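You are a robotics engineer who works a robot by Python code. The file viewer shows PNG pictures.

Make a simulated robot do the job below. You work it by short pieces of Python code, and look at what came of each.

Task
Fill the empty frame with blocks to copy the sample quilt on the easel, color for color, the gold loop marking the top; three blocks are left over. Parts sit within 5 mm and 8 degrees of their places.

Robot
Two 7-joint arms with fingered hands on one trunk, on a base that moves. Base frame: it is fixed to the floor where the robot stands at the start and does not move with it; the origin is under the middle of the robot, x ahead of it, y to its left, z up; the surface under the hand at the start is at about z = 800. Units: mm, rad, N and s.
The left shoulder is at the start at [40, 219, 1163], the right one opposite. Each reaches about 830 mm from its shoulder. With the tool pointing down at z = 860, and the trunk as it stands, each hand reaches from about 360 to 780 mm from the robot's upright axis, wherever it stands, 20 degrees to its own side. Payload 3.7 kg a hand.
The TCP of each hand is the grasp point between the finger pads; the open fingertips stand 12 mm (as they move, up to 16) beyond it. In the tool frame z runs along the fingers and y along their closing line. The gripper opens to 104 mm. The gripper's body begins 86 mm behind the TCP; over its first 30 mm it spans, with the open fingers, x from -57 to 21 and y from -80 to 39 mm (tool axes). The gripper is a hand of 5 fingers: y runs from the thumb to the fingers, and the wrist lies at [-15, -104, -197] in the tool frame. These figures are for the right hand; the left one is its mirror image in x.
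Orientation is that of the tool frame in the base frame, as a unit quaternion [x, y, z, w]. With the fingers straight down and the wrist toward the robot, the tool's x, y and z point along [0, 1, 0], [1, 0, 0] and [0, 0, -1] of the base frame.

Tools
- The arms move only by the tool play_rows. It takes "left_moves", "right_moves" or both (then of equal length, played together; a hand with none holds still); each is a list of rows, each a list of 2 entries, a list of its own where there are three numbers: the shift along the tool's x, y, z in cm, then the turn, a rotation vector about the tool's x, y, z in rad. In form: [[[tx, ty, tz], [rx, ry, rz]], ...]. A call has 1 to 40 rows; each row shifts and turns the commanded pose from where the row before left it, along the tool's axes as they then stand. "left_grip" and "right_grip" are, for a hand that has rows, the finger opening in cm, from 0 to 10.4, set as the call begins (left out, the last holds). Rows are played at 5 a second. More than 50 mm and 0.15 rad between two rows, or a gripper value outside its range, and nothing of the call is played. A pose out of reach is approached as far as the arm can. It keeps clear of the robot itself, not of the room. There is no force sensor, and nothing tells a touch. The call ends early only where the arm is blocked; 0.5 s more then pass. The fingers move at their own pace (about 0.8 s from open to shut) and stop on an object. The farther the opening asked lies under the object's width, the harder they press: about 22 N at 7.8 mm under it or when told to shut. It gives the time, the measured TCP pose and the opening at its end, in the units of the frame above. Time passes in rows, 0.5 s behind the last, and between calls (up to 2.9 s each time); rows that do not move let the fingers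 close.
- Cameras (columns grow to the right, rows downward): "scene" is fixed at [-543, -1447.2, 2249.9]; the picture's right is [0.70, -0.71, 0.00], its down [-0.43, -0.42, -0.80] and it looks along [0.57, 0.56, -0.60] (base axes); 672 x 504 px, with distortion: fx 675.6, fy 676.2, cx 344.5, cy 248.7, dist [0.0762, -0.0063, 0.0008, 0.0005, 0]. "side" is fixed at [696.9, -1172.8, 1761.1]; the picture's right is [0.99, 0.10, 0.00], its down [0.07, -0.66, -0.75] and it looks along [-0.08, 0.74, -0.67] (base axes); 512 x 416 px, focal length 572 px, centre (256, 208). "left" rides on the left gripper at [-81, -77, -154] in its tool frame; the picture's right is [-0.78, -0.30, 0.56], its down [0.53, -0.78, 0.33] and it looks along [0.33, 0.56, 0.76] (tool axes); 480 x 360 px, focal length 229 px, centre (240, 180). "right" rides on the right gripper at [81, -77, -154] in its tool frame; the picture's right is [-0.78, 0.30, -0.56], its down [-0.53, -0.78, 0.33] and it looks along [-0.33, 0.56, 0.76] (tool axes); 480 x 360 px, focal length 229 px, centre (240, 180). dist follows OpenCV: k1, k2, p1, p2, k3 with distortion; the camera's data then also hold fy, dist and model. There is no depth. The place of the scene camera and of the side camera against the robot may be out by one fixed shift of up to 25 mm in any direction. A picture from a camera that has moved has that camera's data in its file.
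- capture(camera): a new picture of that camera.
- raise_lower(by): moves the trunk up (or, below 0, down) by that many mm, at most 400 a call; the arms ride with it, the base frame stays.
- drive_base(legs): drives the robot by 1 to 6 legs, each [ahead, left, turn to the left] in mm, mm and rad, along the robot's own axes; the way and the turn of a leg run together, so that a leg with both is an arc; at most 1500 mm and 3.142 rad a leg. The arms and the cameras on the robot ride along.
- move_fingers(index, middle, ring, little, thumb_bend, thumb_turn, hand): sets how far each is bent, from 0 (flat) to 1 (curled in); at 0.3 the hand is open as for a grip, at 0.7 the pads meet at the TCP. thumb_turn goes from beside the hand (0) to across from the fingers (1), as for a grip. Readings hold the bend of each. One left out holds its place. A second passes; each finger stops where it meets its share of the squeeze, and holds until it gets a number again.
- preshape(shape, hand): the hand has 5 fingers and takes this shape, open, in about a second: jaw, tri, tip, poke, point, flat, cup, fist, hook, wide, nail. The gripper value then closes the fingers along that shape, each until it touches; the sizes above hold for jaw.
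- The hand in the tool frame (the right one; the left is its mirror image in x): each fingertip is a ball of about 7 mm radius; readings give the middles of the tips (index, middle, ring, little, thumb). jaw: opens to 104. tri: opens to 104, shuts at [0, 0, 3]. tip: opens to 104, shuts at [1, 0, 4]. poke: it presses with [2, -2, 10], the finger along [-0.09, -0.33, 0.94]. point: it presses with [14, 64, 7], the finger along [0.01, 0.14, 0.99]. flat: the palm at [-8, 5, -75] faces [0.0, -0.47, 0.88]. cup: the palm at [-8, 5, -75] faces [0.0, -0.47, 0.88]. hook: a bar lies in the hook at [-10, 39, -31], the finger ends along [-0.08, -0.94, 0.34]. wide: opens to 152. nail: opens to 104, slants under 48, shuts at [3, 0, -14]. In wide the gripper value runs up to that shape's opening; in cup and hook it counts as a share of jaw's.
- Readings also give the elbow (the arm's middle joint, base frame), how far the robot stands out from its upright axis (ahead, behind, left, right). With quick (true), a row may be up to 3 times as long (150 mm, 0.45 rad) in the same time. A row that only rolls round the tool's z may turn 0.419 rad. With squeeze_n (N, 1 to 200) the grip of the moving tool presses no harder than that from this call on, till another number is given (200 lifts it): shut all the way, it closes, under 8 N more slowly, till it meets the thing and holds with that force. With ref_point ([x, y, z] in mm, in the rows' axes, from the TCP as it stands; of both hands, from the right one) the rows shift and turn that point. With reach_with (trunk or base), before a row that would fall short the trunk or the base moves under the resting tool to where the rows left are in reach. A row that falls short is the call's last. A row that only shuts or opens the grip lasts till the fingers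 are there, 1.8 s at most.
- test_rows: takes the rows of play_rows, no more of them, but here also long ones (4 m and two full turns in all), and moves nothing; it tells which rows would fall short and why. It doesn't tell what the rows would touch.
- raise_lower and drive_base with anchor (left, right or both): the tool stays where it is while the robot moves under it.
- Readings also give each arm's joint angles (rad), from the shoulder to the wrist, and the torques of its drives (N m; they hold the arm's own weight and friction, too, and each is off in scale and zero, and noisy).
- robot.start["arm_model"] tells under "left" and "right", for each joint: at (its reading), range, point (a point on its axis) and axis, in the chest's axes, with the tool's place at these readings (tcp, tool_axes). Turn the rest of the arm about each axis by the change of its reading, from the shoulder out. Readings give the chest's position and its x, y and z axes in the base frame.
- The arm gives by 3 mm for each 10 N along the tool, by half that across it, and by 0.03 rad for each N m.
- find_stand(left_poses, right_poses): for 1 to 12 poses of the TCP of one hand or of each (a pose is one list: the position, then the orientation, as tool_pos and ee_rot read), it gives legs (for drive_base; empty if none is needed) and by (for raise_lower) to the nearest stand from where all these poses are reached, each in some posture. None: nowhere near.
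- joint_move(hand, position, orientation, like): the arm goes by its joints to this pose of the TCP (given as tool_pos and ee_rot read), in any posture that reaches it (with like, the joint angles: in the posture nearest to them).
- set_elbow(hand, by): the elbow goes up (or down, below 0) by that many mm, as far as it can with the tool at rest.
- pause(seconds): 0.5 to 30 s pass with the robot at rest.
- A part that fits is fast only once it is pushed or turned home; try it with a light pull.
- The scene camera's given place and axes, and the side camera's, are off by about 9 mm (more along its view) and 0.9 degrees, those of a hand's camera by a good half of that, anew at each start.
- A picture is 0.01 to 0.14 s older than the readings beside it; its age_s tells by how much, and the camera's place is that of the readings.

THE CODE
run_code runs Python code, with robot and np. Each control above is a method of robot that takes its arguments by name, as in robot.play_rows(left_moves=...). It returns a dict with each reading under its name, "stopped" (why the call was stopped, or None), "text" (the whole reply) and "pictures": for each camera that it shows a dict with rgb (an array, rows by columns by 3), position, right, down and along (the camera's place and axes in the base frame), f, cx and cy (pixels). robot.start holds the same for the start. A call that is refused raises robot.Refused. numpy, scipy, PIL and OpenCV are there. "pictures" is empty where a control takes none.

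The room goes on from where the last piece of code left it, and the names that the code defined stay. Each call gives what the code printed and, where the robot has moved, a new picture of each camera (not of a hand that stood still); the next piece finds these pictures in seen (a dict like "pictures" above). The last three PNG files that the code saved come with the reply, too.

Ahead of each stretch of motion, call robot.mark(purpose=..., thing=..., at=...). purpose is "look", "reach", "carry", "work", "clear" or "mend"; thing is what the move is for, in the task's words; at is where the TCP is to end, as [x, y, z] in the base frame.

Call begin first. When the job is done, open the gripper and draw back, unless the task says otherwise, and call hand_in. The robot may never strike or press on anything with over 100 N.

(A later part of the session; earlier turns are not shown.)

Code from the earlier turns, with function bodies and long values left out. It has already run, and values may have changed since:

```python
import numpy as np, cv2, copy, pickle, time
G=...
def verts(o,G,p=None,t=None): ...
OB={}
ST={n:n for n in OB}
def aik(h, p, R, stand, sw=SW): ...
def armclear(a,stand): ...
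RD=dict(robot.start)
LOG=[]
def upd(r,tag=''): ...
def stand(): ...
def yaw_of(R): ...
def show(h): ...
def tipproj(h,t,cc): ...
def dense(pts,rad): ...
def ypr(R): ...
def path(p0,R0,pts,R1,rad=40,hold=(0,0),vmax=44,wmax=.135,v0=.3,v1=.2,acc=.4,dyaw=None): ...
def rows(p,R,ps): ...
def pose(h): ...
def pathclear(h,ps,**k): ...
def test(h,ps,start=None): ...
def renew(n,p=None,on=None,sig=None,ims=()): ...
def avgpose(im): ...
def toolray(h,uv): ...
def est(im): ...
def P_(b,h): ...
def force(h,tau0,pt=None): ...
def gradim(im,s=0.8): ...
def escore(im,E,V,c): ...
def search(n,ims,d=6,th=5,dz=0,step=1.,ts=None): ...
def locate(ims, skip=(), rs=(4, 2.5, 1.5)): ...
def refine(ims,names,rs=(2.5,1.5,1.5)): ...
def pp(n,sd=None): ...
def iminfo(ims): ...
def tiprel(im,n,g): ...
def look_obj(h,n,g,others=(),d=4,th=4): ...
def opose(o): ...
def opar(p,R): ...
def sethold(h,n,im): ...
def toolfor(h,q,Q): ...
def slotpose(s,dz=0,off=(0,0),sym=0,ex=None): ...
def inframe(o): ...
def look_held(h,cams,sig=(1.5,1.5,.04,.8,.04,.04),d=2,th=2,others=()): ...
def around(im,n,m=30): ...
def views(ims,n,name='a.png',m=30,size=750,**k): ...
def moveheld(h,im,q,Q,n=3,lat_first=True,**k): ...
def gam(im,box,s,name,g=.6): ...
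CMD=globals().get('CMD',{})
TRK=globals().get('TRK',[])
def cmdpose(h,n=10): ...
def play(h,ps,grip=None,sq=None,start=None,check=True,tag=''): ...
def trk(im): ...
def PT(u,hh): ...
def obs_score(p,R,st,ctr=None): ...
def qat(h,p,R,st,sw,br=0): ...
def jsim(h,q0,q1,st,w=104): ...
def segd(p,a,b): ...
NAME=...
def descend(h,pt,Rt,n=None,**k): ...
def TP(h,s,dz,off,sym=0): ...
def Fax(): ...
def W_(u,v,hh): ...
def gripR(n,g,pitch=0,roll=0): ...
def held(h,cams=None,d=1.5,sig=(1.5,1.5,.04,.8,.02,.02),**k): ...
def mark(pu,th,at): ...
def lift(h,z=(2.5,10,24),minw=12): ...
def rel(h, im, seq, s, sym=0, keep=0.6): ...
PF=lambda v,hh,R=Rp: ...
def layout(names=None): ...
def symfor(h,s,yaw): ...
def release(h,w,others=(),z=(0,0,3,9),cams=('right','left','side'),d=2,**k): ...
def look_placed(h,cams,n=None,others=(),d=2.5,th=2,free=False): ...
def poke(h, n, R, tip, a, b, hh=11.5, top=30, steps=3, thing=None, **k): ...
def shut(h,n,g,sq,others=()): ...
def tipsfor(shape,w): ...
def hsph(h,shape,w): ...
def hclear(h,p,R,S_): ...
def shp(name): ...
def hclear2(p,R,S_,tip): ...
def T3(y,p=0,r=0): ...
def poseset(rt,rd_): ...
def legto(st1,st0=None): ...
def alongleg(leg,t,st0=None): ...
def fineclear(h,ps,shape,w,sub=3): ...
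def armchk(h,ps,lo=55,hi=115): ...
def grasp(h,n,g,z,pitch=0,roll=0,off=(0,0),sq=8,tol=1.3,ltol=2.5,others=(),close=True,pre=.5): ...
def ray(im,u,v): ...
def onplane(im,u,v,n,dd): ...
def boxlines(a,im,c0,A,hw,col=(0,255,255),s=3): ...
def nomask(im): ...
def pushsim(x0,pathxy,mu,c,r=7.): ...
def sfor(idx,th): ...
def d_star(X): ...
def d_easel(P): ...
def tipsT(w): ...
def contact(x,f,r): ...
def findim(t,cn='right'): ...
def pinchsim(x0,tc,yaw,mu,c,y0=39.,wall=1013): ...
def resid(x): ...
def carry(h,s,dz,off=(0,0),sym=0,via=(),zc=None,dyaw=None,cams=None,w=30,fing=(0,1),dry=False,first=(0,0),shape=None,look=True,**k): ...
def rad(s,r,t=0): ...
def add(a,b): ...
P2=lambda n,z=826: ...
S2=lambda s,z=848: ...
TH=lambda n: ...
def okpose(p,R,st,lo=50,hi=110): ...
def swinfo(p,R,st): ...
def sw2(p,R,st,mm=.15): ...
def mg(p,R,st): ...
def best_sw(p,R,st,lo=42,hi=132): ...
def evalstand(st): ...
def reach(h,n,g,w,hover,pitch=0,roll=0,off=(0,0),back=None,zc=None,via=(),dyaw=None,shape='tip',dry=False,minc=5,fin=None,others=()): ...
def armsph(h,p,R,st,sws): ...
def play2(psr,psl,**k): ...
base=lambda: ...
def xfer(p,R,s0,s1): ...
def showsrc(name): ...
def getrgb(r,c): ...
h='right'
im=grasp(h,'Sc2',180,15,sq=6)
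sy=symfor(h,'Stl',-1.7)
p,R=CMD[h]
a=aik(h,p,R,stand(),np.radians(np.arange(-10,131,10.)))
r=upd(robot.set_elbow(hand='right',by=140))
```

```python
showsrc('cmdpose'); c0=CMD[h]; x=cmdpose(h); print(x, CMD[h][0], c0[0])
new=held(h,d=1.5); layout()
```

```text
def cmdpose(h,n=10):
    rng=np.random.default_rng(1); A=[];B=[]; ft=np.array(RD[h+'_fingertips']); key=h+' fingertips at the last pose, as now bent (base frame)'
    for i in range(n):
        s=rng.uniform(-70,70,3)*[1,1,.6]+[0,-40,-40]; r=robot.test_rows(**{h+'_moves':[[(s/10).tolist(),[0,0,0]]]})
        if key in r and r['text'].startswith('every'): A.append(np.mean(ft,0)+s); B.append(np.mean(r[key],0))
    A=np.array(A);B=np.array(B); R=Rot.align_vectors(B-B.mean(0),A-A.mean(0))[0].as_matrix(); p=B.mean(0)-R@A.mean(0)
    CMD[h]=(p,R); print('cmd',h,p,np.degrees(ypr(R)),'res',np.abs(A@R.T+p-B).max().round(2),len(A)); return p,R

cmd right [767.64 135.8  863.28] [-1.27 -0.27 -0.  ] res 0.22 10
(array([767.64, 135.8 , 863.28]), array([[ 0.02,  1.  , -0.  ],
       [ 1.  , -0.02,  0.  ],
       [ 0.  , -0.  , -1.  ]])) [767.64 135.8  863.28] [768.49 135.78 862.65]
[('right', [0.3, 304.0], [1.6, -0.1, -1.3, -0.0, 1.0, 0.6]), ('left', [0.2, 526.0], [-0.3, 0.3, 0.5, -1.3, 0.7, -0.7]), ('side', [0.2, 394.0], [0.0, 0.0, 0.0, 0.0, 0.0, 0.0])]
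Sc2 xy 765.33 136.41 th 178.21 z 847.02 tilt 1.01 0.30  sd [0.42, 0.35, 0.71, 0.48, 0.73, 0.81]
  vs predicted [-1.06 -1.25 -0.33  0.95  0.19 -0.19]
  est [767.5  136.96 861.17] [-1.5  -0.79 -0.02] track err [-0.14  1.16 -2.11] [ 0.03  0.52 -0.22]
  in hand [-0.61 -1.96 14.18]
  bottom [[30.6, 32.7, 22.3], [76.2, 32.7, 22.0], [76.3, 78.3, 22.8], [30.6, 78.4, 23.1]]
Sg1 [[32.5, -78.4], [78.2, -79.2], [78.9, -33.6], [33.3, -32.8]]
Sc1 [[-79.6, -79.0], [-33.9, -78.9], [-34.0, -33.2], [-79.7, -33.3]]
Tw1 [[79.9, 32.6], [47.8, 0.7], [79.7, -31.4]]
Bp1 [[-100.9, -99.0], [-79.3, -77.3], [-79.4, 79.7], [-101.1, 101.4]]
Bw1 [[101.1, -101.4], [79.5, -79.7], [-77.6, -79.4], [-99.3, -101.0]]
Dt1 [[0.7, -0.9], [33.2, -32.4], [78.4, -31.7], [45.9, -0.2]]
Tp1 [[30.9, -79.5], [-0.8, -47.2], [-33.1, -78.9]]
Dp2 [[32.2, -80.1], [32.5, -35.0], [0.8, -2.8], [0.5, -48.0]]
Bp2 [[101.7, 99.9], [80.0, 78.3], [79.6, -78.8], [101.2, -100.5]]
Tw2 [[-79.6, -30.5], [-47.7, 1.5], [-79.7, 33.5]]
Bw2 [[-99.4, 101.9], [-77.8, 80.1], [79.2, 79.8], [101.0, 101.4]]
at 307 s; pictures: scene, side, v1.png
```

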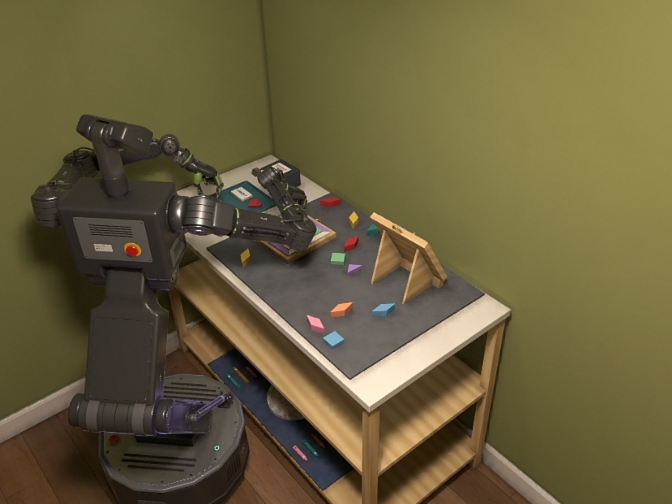

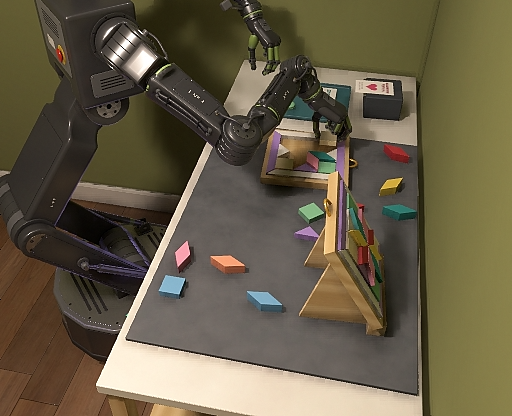

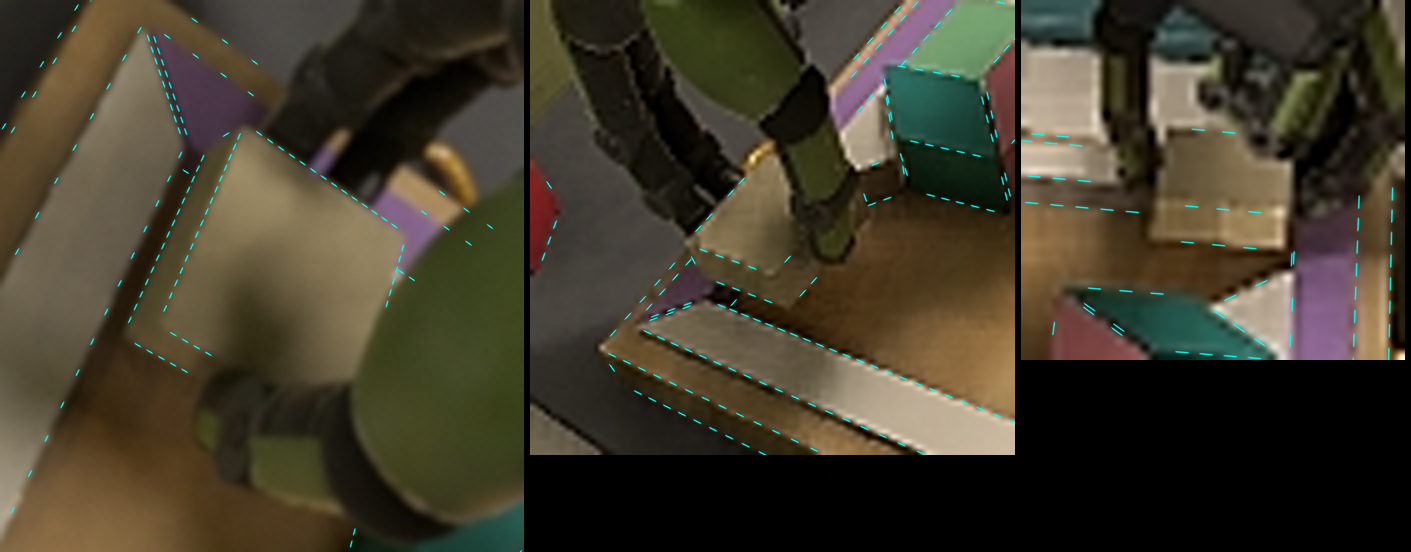

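```python
Fc,RF,_=Fax(); c_=(slotpose('Stl',dz=0,off=(0,0),sym=sy)[0]-Fc)@RF; print(c_)
def offs(s,u,v):
    c_=(slotpose(s,dz=0,off=(0,0),sym=0)[0]-Fax()[0])@Fax()[1]; return (u-c_[0],v-c_[1])
ps=rel(h,new[0],[(16,offs('Stl',53.8,55.6)),(10.5,offs('Stl',54.3,55.7)),(8.4,offs('Stl',55.6,56)),(8.2,offs('Stl',56.1,56.2))],'Stl',sy,keep=.7)
tau=np.array(RD[h+'_joint torques']); play(h,ps); show(h); print(force(h,tau)[0])
new=held(h,d=1.2)
```

```text
[56.37 56.37  0.  ]
right t 308.7 tcp [770.9 137.8 849.6] yaw -0.9 z-axis [-0.006, -0.014, -1.0] w 39.8 q [ 0.68  0.96 -0.73  1.76  0.51 -1.49  1.23] elbow [552.2, -141.9, 1023.4] sw 68 chest [123.2, 121.1, 1161.2]
[-0.37 -0.18  0.76]
[('right', [0.33, 313.0], [0.9, -0.0, -2.3, 0.3, 1.3, -0.2]), ('left', [0.2, 519.0], [-0.4, 0.3, 0.6, -1.0, 0.7, -0.4]), ('side', [0.2, 389.0], [0.0, 0.0, 0.0, 0.0, 0.0, 0.0])]
Sc2 xy 768.69 137.73 th 178.88 z 833.04 tilt 0.12 -0.14  sd [0.4, 0.4, 0.7, 0.45, 0.77, 0.76]
  vs predicted [-1.01  0.76  0.14 -0.11  0.11 -0.02]
  est [771.79 137.79 847.32] [-0.98 -0.34  0.97] track err [ 1.56  0.81 -1.  ] [0.03 0.4  0.24]
  in hand [ 0.13 -3.01 14.3 ]
  bottom [[34.2, 33.9, 8.4], [79.8, 34.4, 8.6], [79.3, 80.0, 8.7], [33.7, 79.5, 8.5]]
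at 309 s; pictures: scene, right, side, v1.png
```

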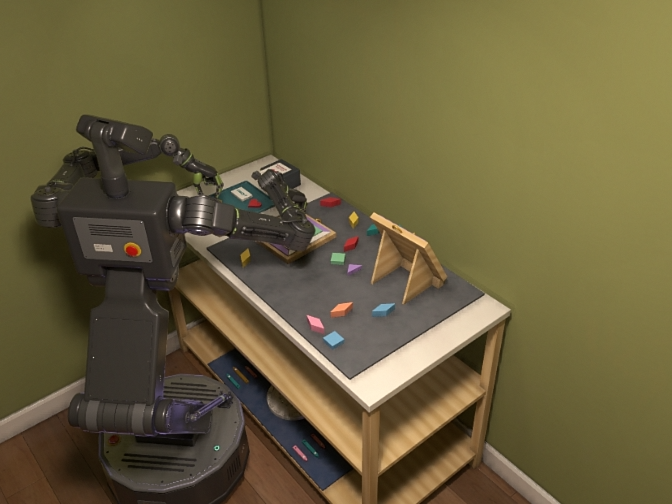

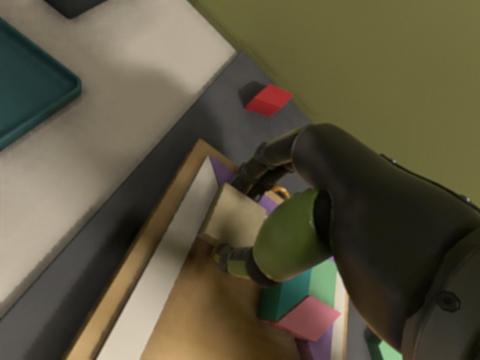

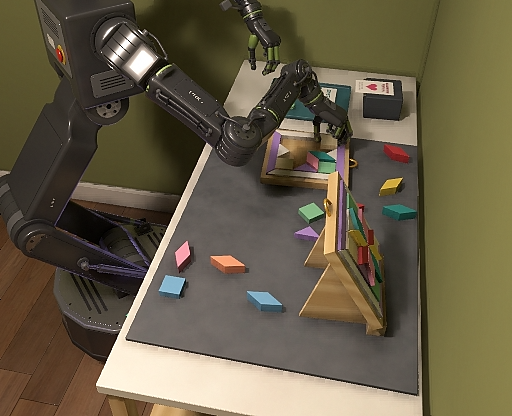

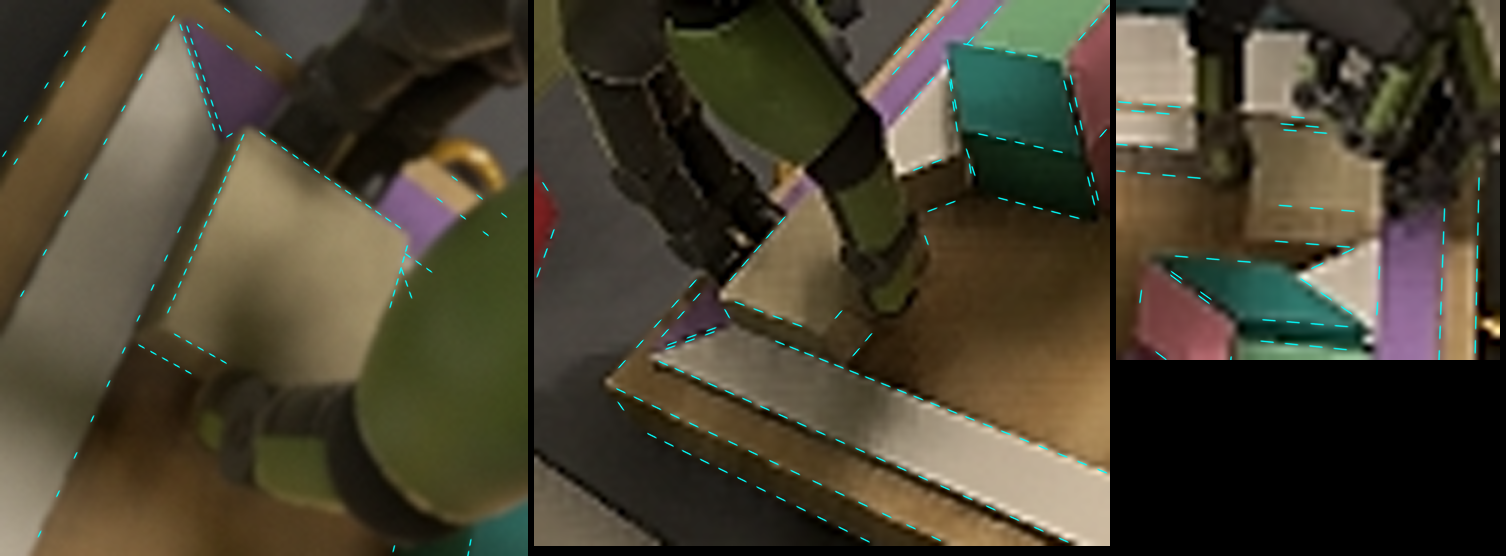

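```python
new=release(h,54,others=('Tw1',),z=(0,0,2,6))
```

```text
right t 310.6 tcp [770.6 137.3 853.2] yaw -1.0 z-axis [-0.009, -0.014, -1.0] w 55.4 q [ 0.68  0.96 -0.72  1.76  0.52 -1.5   1.23] elbow [551.0, -146.2, 1021.8] sw 68 chest [123.5, 121.1, 1161.2]
[('right', [0.28, 333.0], [1.5, 1.3, -0.2, -0.5, 1.2, 0.3]), ('left', [0.2, 525.0], [-0.3, 0.3, 0.5, -1.1, 0.8, -0.6]), ('side', [0.2, 387.0], [0.0, 0.0, 0.0, 0.0, 0.0, 0.0])]
Sc2 xy 767.90 136.25 th 177.38 z 0.00 tilt -0.00 0.00  sd [0.25, 0.21, 0.7, 0.0, 0.0, 0.0]
Sc2 [[32.8, 33.0], [78.5, 32.3], [79.2, 77.9], [33.5, 78.6]]
Tw1 [[79.6, 33.1], [47.8, 1.0], [79.9, -30.9]]
  est [772.13 138.61 852.96] [-0.99 -0.45  1.02] track err [ 1.9   1.63 -1.36] [-0.01  0.5   0.22]
at 311 s; pictures: scene, right, side, v1.png
```

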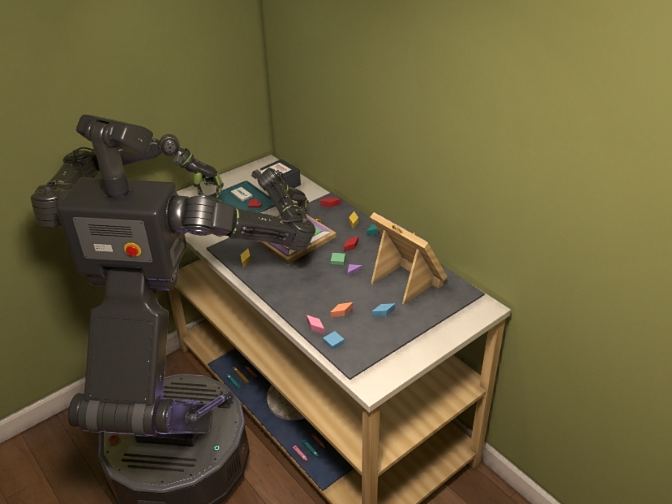

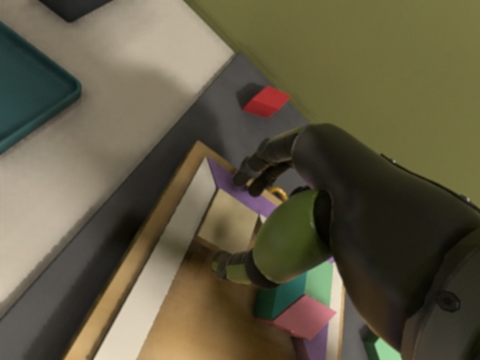

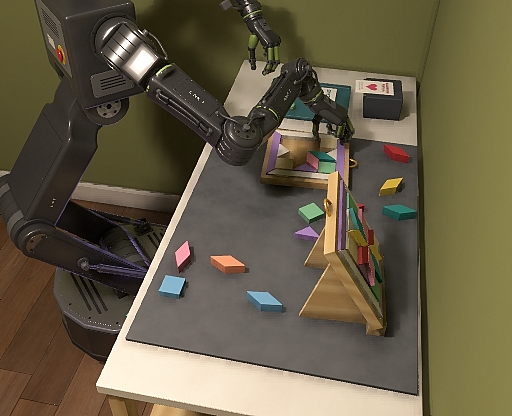

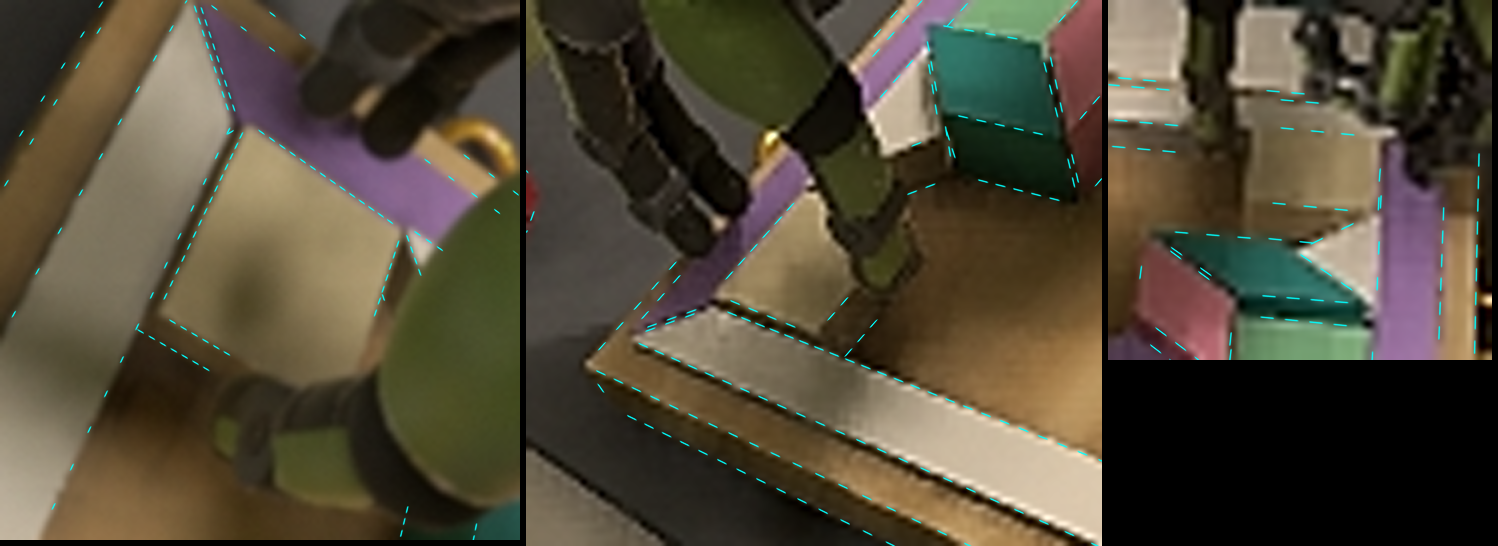

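```python
ft=np.array(RD['right_fingertips']); print(ft, (est(new[0])[0]+est(new[0])[1]@ft[4]-Fc)@RF)
e_=TRK[-1][3]@RF; print(e_)
R_=T3(-1.7,10,0)
poke(h,'Sc2',R_,ft[4],np.array((23.5,39))-.5*e_[:2],np.array((28.9,45.5))-.5*e_[:2],hh=10.8,top=24)
new=look_placed(h,('right','left','side'),n='Sc2',d=1.5,th=3); trk(new[0]); views(new,'Sc2','v1.png',size=580)
ft=np.array(RD['right_fingertips']); print((est(new[0])[0]+est(new[0])[1]@ft[4]-Fc)@RF)
```

```text
[[  8.7  33.8   3.8]
 [ -9.5  34.3   3.5]
 [-23.7  -7.4 -56.2]
 [-35.9  -7.6 -61.9]
 [ -0.1 -36.2   3.8]] [23.92 57.32 24.96]
[ 1.85  1.69 -1.36]
right t 312.4 tcp [775.1 126.6 844.4] yaw -1.5 z-axis [0.168, -0.004, -0.986] w 56.2 q [ 0.58  1.01 -0.74  1.85  0.31 -1.42  1.36] elbow [539.7, -165.1, 1017.8] sw 72 chest [123.1, 120.9, 1161.2]
  force [-2.06 -0.09  1.37]
[('right', [0.24, 303.0], [1.4, -0.3, -0.6, 0.1, 1.1, -0.0]), ('left', [0.2, 506.0], [-0.2, 0.2, 0.6, -0.7, 0.7, -0.7]), ('side', [0.19, 380.0], [0.0, 0.0, 0.0, 0.0, 0.0, 0.0])]
Sc2 xy 769.37 136.56 th 178.34 z 0.00 tilt -0.00 0.00  sd [0.24, 0.19, 0.68, 0.0, 0.0, 0.0]
Sc2 [[34.6, 33.0], [80.3, 33.0], [80.3, 78.7], [34.6, 78.6]]
  est [776.49 126.31 843.81] [-1.48  9.54 -0.01] track err [ 1.94  0.95 -1.5 ] [0.02 0.46 0.22]
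[29.81 45.53  9.58]
at 312 s; pictures: scene, right, side, v1.png
```

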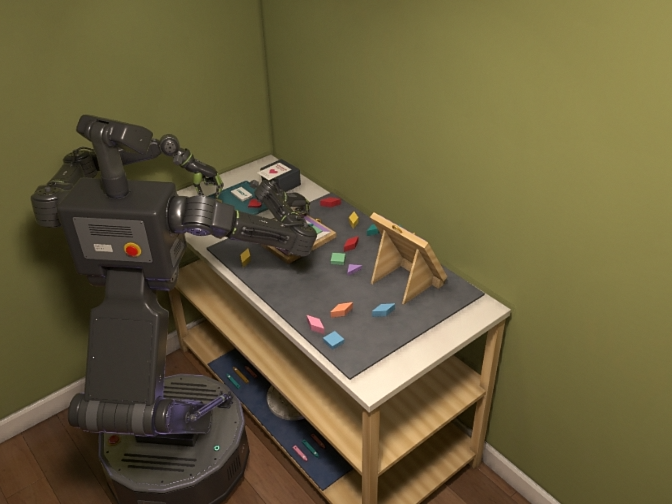

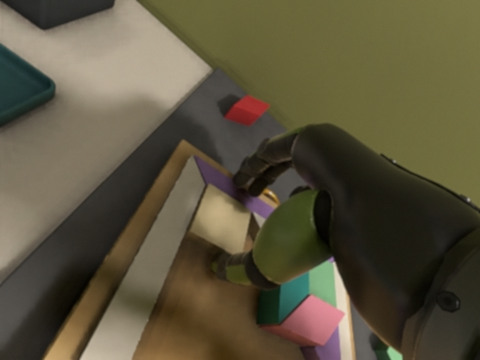

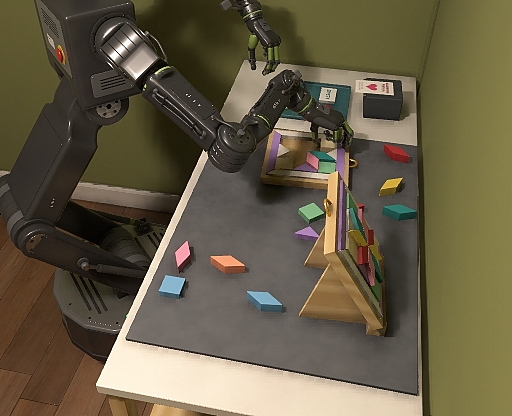

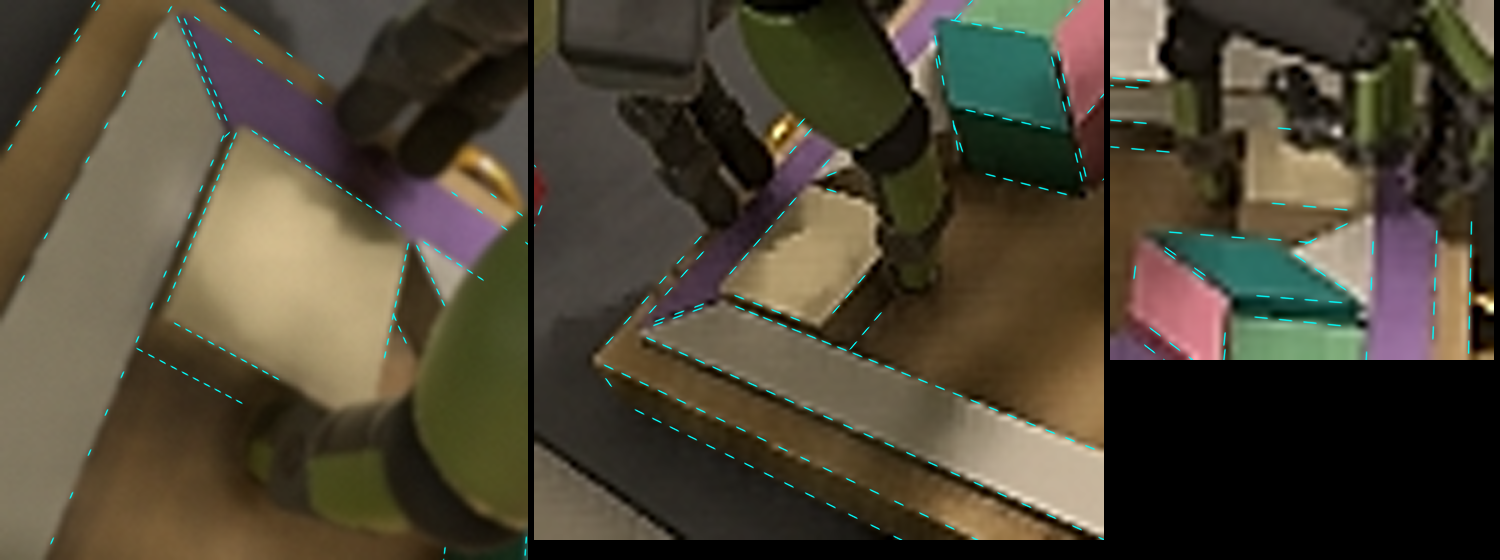

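```python
p0,R0=CMD[h]; tau=np.array(RD[h+'_joint torques'])
ps=[(p0+RF@[0,x,0],R0) for x in (1.8,3.6,4.6)]; mark('work',NAME['Sc'],ps[-1][0]); play(h,ps); show(h); print(force(h,tau)[0])
new=look_placed(h,('right','left','side'),n='Sc2',others=('Bp2','Bw2'),d=1.5,th=3); trk(new[0]); views(new,'Sc2','v1.png',size=580)
ft=np.array(RD['right_fingertips']); print((est(new[0])[0]+est(new[0])[1]@ft[4]-Fc)@RF)
```

```text
right t 313.3 tcp [775.7 130.9 845.5] yaw -1.5 z-axis [0.168, -0.004, -0.986] w 54.6 q [ 0.58  1.   -0.75  1.85  0.3  -1.43  1.36] elbow [539.1, -159.6, 1022.1] sw 72 chest [123.1, 121.0, 1161.2]
[-0.13  0.28 -0.46]
[('right', [0.27, 327.0], [1.2, -0.6, -0.1, -0.5, 0.8, 0.5]), ('left', [0.19, 497.0], [-0.4, 0.1, 0.6, -0.4, 0.6, -0.3]), ('side', [0.2, 383.0], [0.0, 0.0, 0.0, 0.0, 0.0, 0.0])]
Sc2 xy 769.81 137.34 th 178.20 z -0.00 tilt 0.00 0.00  sd [0.29, 0.21, 0.76, 0.0, 0.0, 0.0]
Sc2 [[35.0, 33.8], [80.7, 33.7], [80.7, 79.4], [35.1, 79.5]]
Bp2 [[101.7, 99.2], [80.0, 77.5], [79.6, -79.5], [101.2, -101.2]]
Bw2 [[-99.5, 101.4], [-77.8, 79.8], [79.2, 79.9], [100.9, 101.6]]
  est [776.93 130.33 845.37] [-1.41  9.55 -0.1 ] track err [2.24 0.38 0.06] [0.11 0.45 0.3 ]
[30.13 49.54 11.13]
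at 313 s; pictures: scene, right, side, v1.png
```

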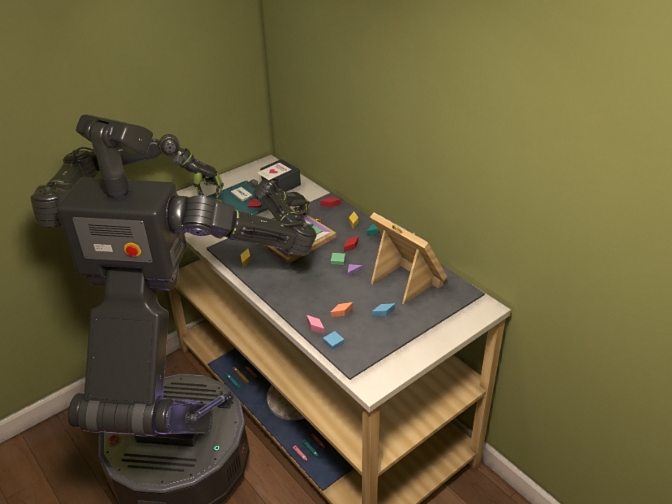

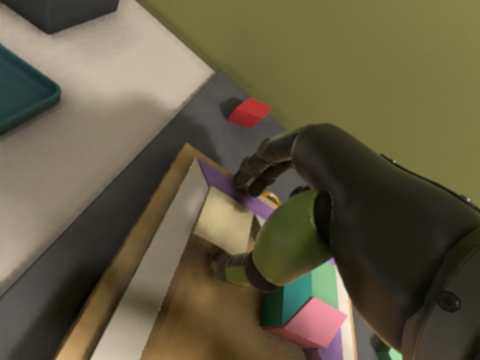

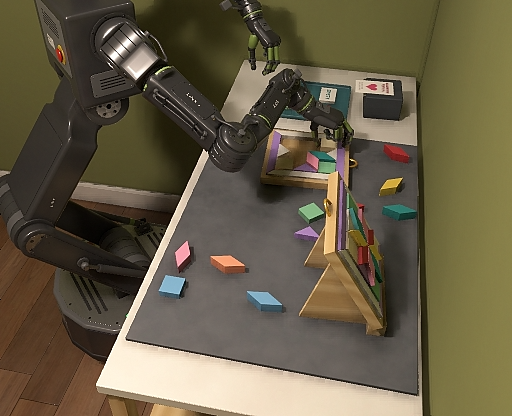

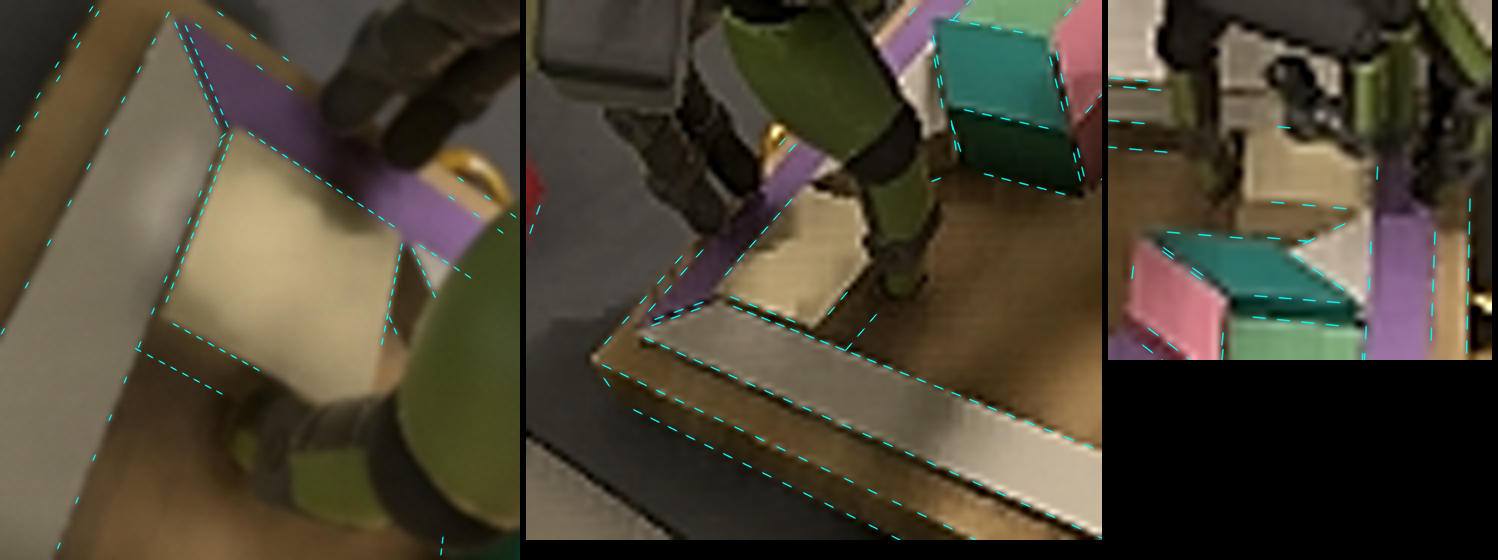

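```python
for g_ in (180,90):
    print('g',g_, np.degrees(OB[ST['Sg2']]['p'][2])+g_)
    ps=reach(h,'Sg2',g_,60,36,back=(-2.5,0,1.5),zc=888,shape='tri',dry=True)
    print(best_sw(ps[-1][0]-[0,0,21],ps[-1][1],stand()))
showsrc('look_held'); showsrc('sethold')
```

```text
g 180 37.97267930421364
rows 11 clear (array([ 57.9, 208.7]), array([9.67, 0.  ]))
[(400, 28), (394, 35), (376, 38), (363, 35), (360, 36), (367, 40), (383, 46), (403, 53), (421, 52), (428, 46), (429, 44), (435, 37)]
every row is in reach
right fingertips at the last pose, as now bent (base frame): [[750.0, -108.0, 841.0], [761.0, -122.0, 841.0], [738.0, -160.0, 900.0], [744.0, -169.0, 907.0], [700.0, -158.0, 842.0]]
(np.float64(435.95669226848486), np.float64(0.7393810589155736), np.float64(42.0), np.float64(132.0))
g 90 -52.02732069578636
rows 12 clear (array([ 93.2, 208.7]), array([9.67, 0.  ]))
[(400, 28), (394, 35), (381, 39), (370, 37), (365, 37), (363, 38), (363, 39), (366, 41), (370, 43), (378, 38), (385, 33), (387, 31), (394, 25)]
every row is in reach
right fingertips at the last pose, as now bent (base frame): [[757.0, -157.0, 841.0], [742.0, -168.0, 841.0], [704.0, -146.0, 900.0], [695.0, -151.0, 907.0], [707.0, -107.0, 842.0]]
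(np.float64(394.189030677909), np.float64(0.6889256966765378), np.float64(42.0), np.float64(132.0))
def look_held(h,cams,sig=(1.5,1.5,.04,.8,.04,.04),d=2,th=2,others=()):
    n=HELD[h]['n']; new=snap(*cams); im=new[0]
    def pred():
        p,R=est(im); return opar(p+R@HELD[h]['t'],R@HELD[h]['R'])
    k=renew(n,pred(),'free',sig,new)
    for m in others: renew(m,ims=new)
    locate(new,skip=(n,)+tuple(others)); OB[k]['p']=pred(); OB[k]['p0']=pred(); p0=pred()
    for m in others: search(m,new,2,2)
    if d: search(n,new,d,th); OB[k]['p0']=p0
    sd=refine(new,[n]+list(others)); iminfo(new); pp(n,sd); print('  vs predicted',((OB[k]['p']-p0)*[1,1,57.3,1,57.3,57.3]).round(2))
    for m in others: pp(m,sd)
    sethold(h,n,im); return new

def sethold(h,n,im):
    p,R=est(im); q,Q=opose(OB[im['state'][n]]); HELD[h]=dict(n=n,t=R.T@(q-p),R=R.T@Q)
at 313 s; pictures: scene, side
```

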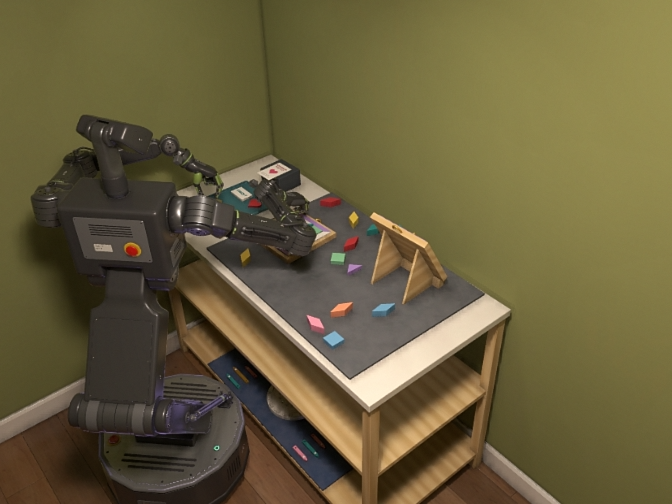

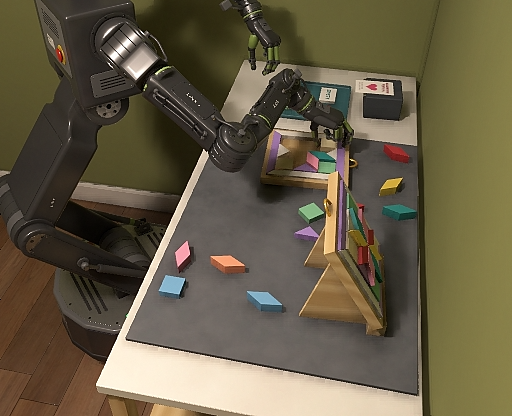

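```python
def elb(h,ps,sws=(20,30,40,50,70),step=2):
    for p,R in ps[::-1][::step][::-1]:
        a=aik(h,p,R,stand(),np.radians(np.array(sws,float)))
        print(p.round(),'yaw %.0f'%np.degrees(yaw_of(R)),armclear(a,stand()).round(),a['E'][1].round(),np.where(a['q'][0][:,5]<0,a['m'][0],a['m'][1]).round(2))
for g_ in (180,90):
    ps=reach(h,'Sg2',g_,60,15,back=(-2.5,0,1.5),zc=888,shape='tri',dry=True); elb(h,ps)
print([(round(l[1]['clock']),np.round(l[1]['right_tool_pos']).tolist(),np.round(l[1]['right_elbow']).tolist(),l[1]['robot x, y, heading'][2]) for l in LOG[-60:] if 'right_elbow' in l[1]][::2])
```

```text
rows 12 clear (array([ 59.1, 208.7]), array([10.67,  0.  ]))
[(400, 28), (394, 35), (377, 38), (363, 35), (358, 35), (362, 38), (373, 42), (391, 49), (411, 52), (427, 44), (434, 39), (435, 37), (435, 37)]
every row is in reach
right fingertips at the last pose, as now bent (base frame): [[750.0, -108.0, 820.0], [761.0, -122.0, 820.0], [738.0, -160.0, 879.0], [744.0, -169.0, 886.0], [701.0, -158.0, 821.0]]
[772. 130. 870.] yaw -2 [ -9.   8.  30.  57. 124.] [468. -78. 906.] [0.45 0.44 0.44 0.46 0.53]
[762.  66. 888.] yaw 5 [-11.   7.  30.  60. 131.] [ 449. -121.  905.] [0.43 0.46 0.49 0.54 0.66]
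[749. -13. 888.] yaw 17 [ -9.   9.  33.  62. 134.] [ 419. -165.  907.] [0.43 0.5  0.58 0.68 0.76]
[737. -92. 888.] yaw 29 [  4.  21.  44.  72. 104.] [ 404. -196.  919.] [0.35 0.46 0.57 0.69 0.45]
[ 730. -135.  848.] yaw 37 [ 3. 19. 40. 61. 61.] [ 391. -201.  917.] [0.36 0.47 0.59 0.71 0.44]
[ 730. -135.  824.] yaw 38 [-2. 13. 33. 58. 60.] [ 385. -196.  911.] [0.41 0.52 0.63 0.75 0.48]
rows 12 clear (array([ 95.8, 208.7]), array([8.67, 0.  ]))
[(400, 28), (394, 35), (380, 39), (369, 37), (362, 37), (360, 37), (360, 39), (363, 41), (370, 41), (384, 32), (392, 26), (394, 25), (394, 25)]
every row is in reach
right fingertips at the last pose, as now bent (base frame): [[756.0, -157.0, 820.0], [742.0, -168.0, 820.0], [704.0, -146.0, 879.0], [695.0, -151.0, 886.0], [706.0, -107.0, 821.0]]
[772. 130. 872.] yaw -2 [ -8.   8.  30.  58. 125.] [469. -78. 906.] [0.45 0.44 0.44 0.46 0.53]
[761.  62. 888.] yaw -11 [ -9.   8.  32.  61. 132.] [ 460. -104.  906.] [0.31 0.3  0.3  0.32 0.41]
[749. -14. 888.] yaw -26 [ -9.   8.  32.  62. 134.] [ 447. -128.  906.] [0.19 0.17 0.18 0.2  0.3 ]
[737. -88. 888.] yaw -40 [ -6.  12.  36.  65. 137.] [ 437. -150.  910.] [0.1  0.08 0.09 0.11 0.23]
[ 730. -135.  849.] yaw -51 [-12.   4.  27.  55. 123.] [ 415. -159.  902.] [0.15 0.13 0.13 0.15 0.25]
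[ 730. -135.  824.] yaw -52 [-18.  -2.  20.  47. 112.] [ 405. -156.  896.] [0.21 0.19 0.19 0.2  0.29]
[(188, [696.0, -18.0, 884.0], [550.0, -335.0, 1018.0], 1.326), (194, [902.0, -563.0, 858.0], [559.0, -611.0, 1029.0], 1.326), (200, [916.0, -460.0, 837.0], [570.0, -570.0, 1014.0], 1.326), (206, [908.0, -541.0, 838.0], [562.0, -595.0, 1025.0], 1.326), (215, [924.0, -428.0, 847.0], [578.0, -550.0, 1026.0], 1.326), (217, [925.0, -428.0, 830.0], [577.0, -545.0, 1022.0], 1.326), (222, [917.0, -512.0, 832.0], [552.0, -599.0, 1006.0], 1.326), (224, [922.0, -514.0, 860.0], [552.0, -605.0, 1011.0], 1.326), (228, [945.0, -428.0, 828.0], [571.0, -557.0, 1009.0], 1.326), (232, [919.0, -556.0, 834.0], [528.0, -629.0, 983.0], 1.326), (236, [883.0, -559.0, 836.0], [469.0, -665.0, 942.0], 1.326), (239, [778.0, -526.0, 832.0], [480.0, -667.0, 955.0], 1.326), (242, [779.0, -526.0, 846.0], [482.0, -666.0, 961.0], 1.326), (248, [750.0, 66.0, 851.0], [517.0, -278.0, 1029.0], 1.326), (256, [887.0, -560.0, 850.0], [558.0, -613.0, 1034.0], 1.326), (259, [886.0, -561.0, 831.0], [554.0, -612.0, 1025.0], 1.326), (263, [641.0, -453.0, 890.0], [383.0, -692.0, 908.0], 1.326), (268, [586.0, -231.0, 938.0], [238.0, -258.0, 950.0], 0.665), (272, [730.0, 38.0, 865.0], [471.0, -162.0, 936.0], 0.665), (276, [726.0, 41.0, 864.0], [468.0, -158.0, 931.0], 0.665), (280, [876.0, -184.0, 843.0], [566.0, -92.0, 1017.0], 0.665), (283, [876.0, -183.0, 823.0], [564.0, -88.0, 1014.0], 0.665), (288, [714.0, 169.0, 858.0], [438.0, 194.0, 981.0], 0.665), (290, [714.0, 168.0, 845.0], [434.0, 188.0, 975.0], 0.665), (293, [711.0, 168.0, 850.0], [433.0, 184.0, 973.0], 0.665), (299, [939.0, 62.0, 845.0], [547.0, 33.0, 983.0], 0.665), (302, [937.0, 63.0, 826.0], [542.0, 30.0, 979.0], 0.665), (305, [766.0, 136.0, 863.0], [452.0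, 14.0, 889.0], 0.665), (309, [771.0, 138.0, 850.0], [552.0, -142.0, 1023.0], 0.665), (312, [775.0, 127.0, 844.0], [540.0, -165.0, 1018.0], 0.665)]
at 313 s; pictures: scene, side
```

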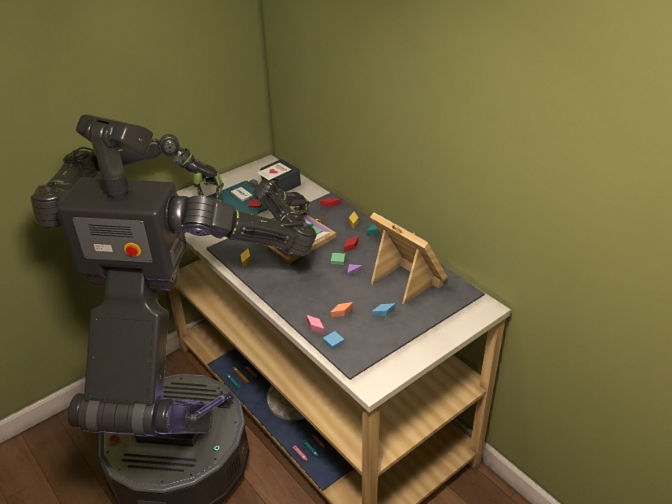

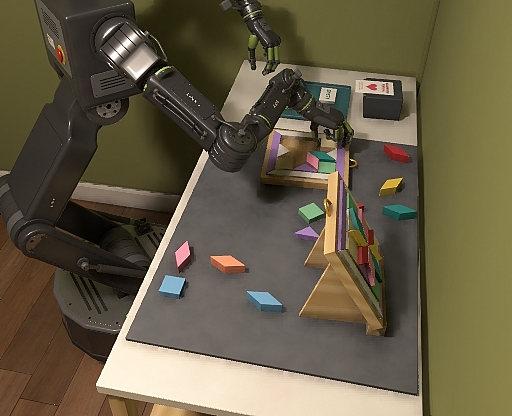

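```python
im=reach(h,'Sg2',180,60,36,back=(-2.5,0,1.5),zc=888,shape='tri',others=('Dr1',)); views([im],'Sg2','v1.png',m=70,size=900)
```

```text
rows 11 clear (array([ 57.9, 208.7]), array([9.67, 0.  ]))
[(400, 28), (394, 35), (376, 38), (363, 35), (360, 36), (367, 40), (383, 46), (403, 53), (421, 52), (428, 46), (429, 44), (435, 37)]
right t 316.0 tcp [ 730.6 -133.5  844.4] yaw 38.0 z-axis [-0.004, 0.002, -1.0] w 61.8 q [-0.22  2.07 -0.9   1.73  0.99  0.29  0.92] elbow [501.9, -223.9, 1293.6] sw 158 chest [124.6, 119.5, 1160.2]
[[8.9, 36.8, 3.7], [-9.3, 37.1, 4.1], [-25.4, -7.6, -55.2], [-35.9, -7.6, -61.9], [0.1, -37.7, 2.9]]
[('right', [0.36, 598.0], [0.6, -0.1, 1.3, -0.2, 1.0, 1.3])]
Sg2 xy 730.23 -135.32 th -141.99 z 0.00 tilt 0.00 -0.00  sd [0.25, 0.22, 0.71, 0.0, 0.0, 0.0]
Dr1 xy 818.47 -111.82 th -174.82 z 0.00 tilt 0.00 0.00  sd [2.24, 0.59, 12.97, 0.0, 0.0, 0.0]
est [ 731.23 -133.57  845.73] [38.15 -0.23 -0.13] tips (along pinch, left, up) [[38.6, 9.8, 32.5], [39.0, -8.4, 32.1], [-35.8, 0.8, 33.6]]
  moved [ 0.33 -0.15  0.03]
  est [ 731.23 -133.57  845.73] [38.15 -0.23 -0.13] track err [1.34 1.6  0.37] [-0.04  0.26  0.17]
at 316 s; pictures: scene, right, side, v1.png
```

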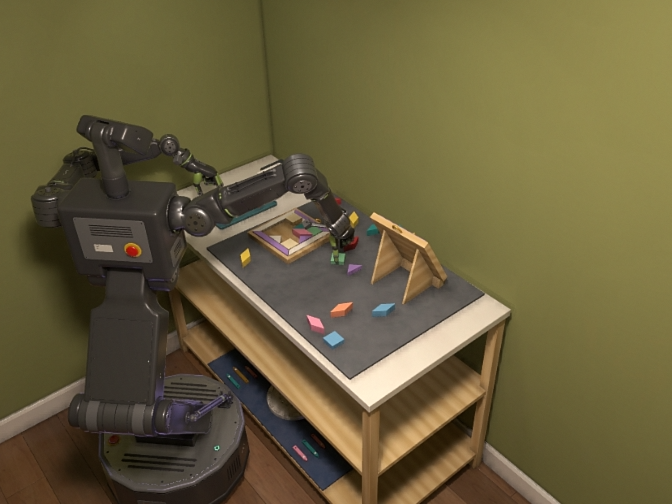

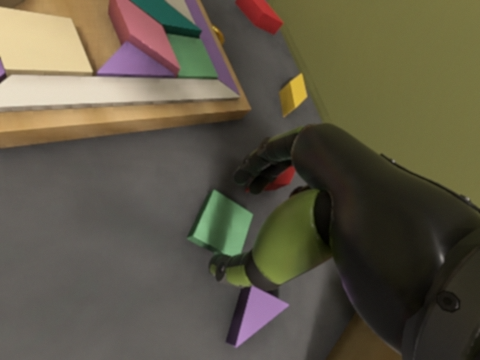

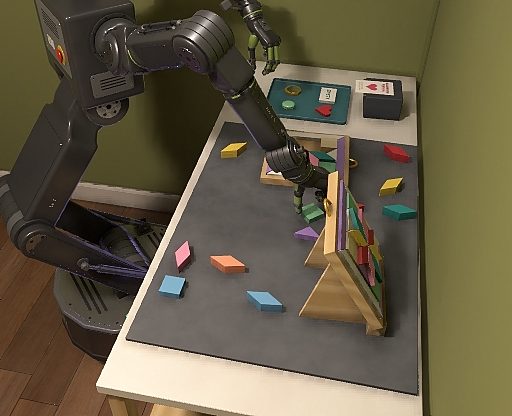

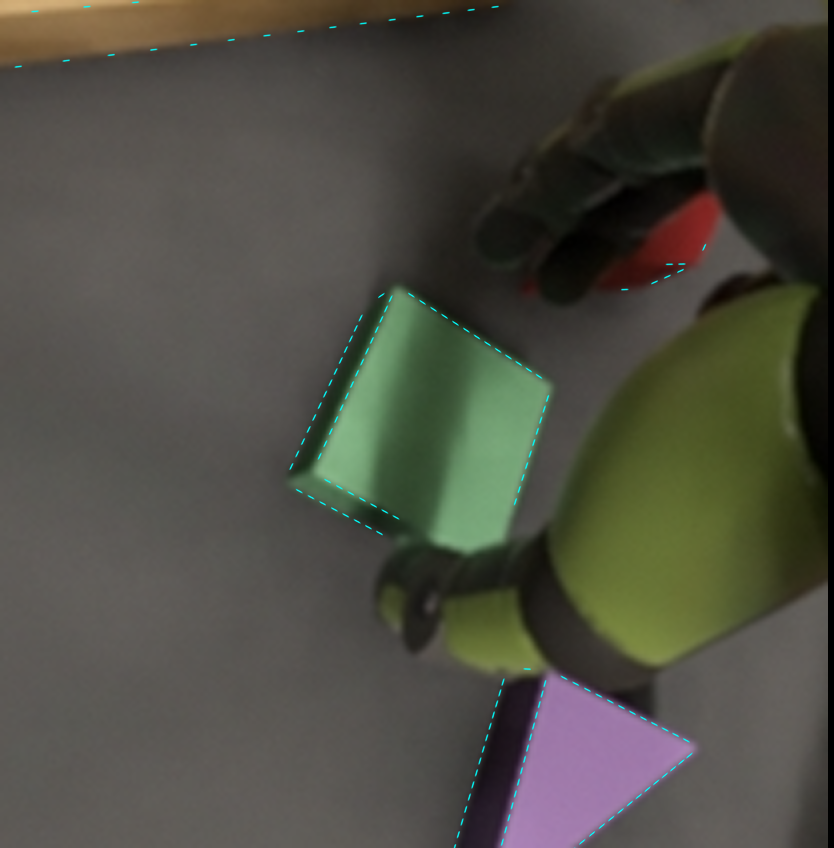

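```python
def d_blk(P,V):
    # distance of points from an upright convex prism with vertices V (top first, then bottom)
    m=len(V)//2; poly=V[m:,:2]; z0,z1=V[m:,2].mean(),V[:m,2].mean(); z0,z1=min(z0,z1),max(z0,z1); c=poly.mean(0); ins=np.full(len(P),-1e9); dmin=np.full(len(P),1e9)
    for i in range(m):
        a,b=poly[i],poly[(i+1)%m]; e=b-a; nn=np.array([e[1],-e[0]])/np.linalg.norm(e); nn*=np.sign((a-c)@nn)
        ins=np.maximum(ins,(P[:,:2]-a)@nn); t=np.clip((P[:,:2]-a)@e/(e@e),0,1); dmin=np.minimum(dmin,np.linalg.norm(P[:,:2]-a-t[:,None]*e,axis=1))
    dh=np.where(ins>0,dmin,ins); dz=np.maximum(z0-P[:,2],P[:,2]-z1)
    return np.where((dh>0)|(dz>0),np.hypot(np.maximum(dh,0),np.maximum(dz,0)),np.maximum(dh,dz))
def blkclear(h,p,R,shape,w,skip=(),lim=15):
    S_=hsph(h,shape,w) if isinstance(shape,str) else shape; W=p+S_[0]@R.T; out={}
    for m in ST:
        if m in skip or m=='F' or OB[ST[m]].get('on') not in('table','frame','mat'): continue
        try: d=(d_blk(W,verts(OB[ST[m]],G))-S_[1]).min()
        except Exception as e: continue
        if d<lim: out[m]=round(float(d),1)
    return out
print({m:OB[ST[m]].get('on') for m in ST}); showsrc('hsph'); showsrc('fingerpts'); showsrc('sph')
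o=OB[ST['Sg2']]['p']; R_=gripR('Sg2',180)
for w in (60,55): print(w,blkclear(h,np.r_[o[:2],G['zt']+15],R_,'tri',w))
```

```text
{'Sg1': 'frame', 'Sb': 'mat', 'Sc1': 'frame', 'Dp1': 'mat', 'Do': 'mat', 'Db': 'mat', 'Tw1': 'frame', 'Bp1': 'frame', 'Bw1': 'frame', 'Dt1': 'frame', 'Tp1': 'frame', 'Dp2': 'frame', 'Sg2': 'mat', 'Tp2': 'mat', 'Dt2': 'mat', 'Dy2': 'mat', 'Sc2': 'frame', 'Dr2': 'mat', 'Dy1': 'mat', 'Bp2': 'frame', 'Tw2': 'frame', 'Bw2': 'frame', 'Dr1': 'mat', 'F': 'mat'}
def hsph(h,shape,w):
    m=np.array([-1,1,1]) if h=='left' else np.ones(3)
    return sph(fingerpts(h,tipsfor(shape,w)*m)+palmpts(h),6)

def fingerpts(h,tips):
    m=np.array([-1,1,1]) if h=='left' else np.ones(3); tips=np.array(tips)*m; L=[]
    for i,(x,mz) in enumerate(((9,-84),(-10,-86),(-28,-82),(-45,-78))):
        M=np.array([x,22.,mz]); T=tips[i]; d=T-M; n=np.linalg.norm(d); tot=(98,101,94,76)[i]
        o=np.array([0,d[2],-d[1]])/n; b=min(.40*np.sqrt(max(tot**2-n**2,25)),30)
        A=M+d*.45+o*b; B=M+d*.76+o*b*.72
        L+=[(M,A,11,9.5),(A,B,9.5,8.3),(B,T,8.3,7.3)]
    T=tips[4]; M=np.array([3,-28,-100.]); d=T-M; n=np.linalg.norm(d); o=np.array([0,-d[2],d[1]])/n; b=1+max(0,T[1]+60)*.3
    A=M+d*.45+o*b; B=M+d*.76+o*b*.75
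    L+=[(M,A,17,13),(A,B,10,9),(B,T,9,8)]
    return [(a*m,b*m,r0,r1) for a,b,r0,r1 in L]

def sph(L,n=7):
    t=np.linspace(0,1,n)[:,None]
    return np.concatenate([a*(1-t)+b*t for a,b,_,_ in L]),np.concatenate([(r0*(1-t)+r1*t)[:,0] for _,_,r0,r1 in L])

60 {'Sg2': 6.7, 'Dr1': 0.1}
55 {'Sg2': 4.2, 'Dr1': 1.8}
at 316 s; pictures: none, as the robot has not moved
```

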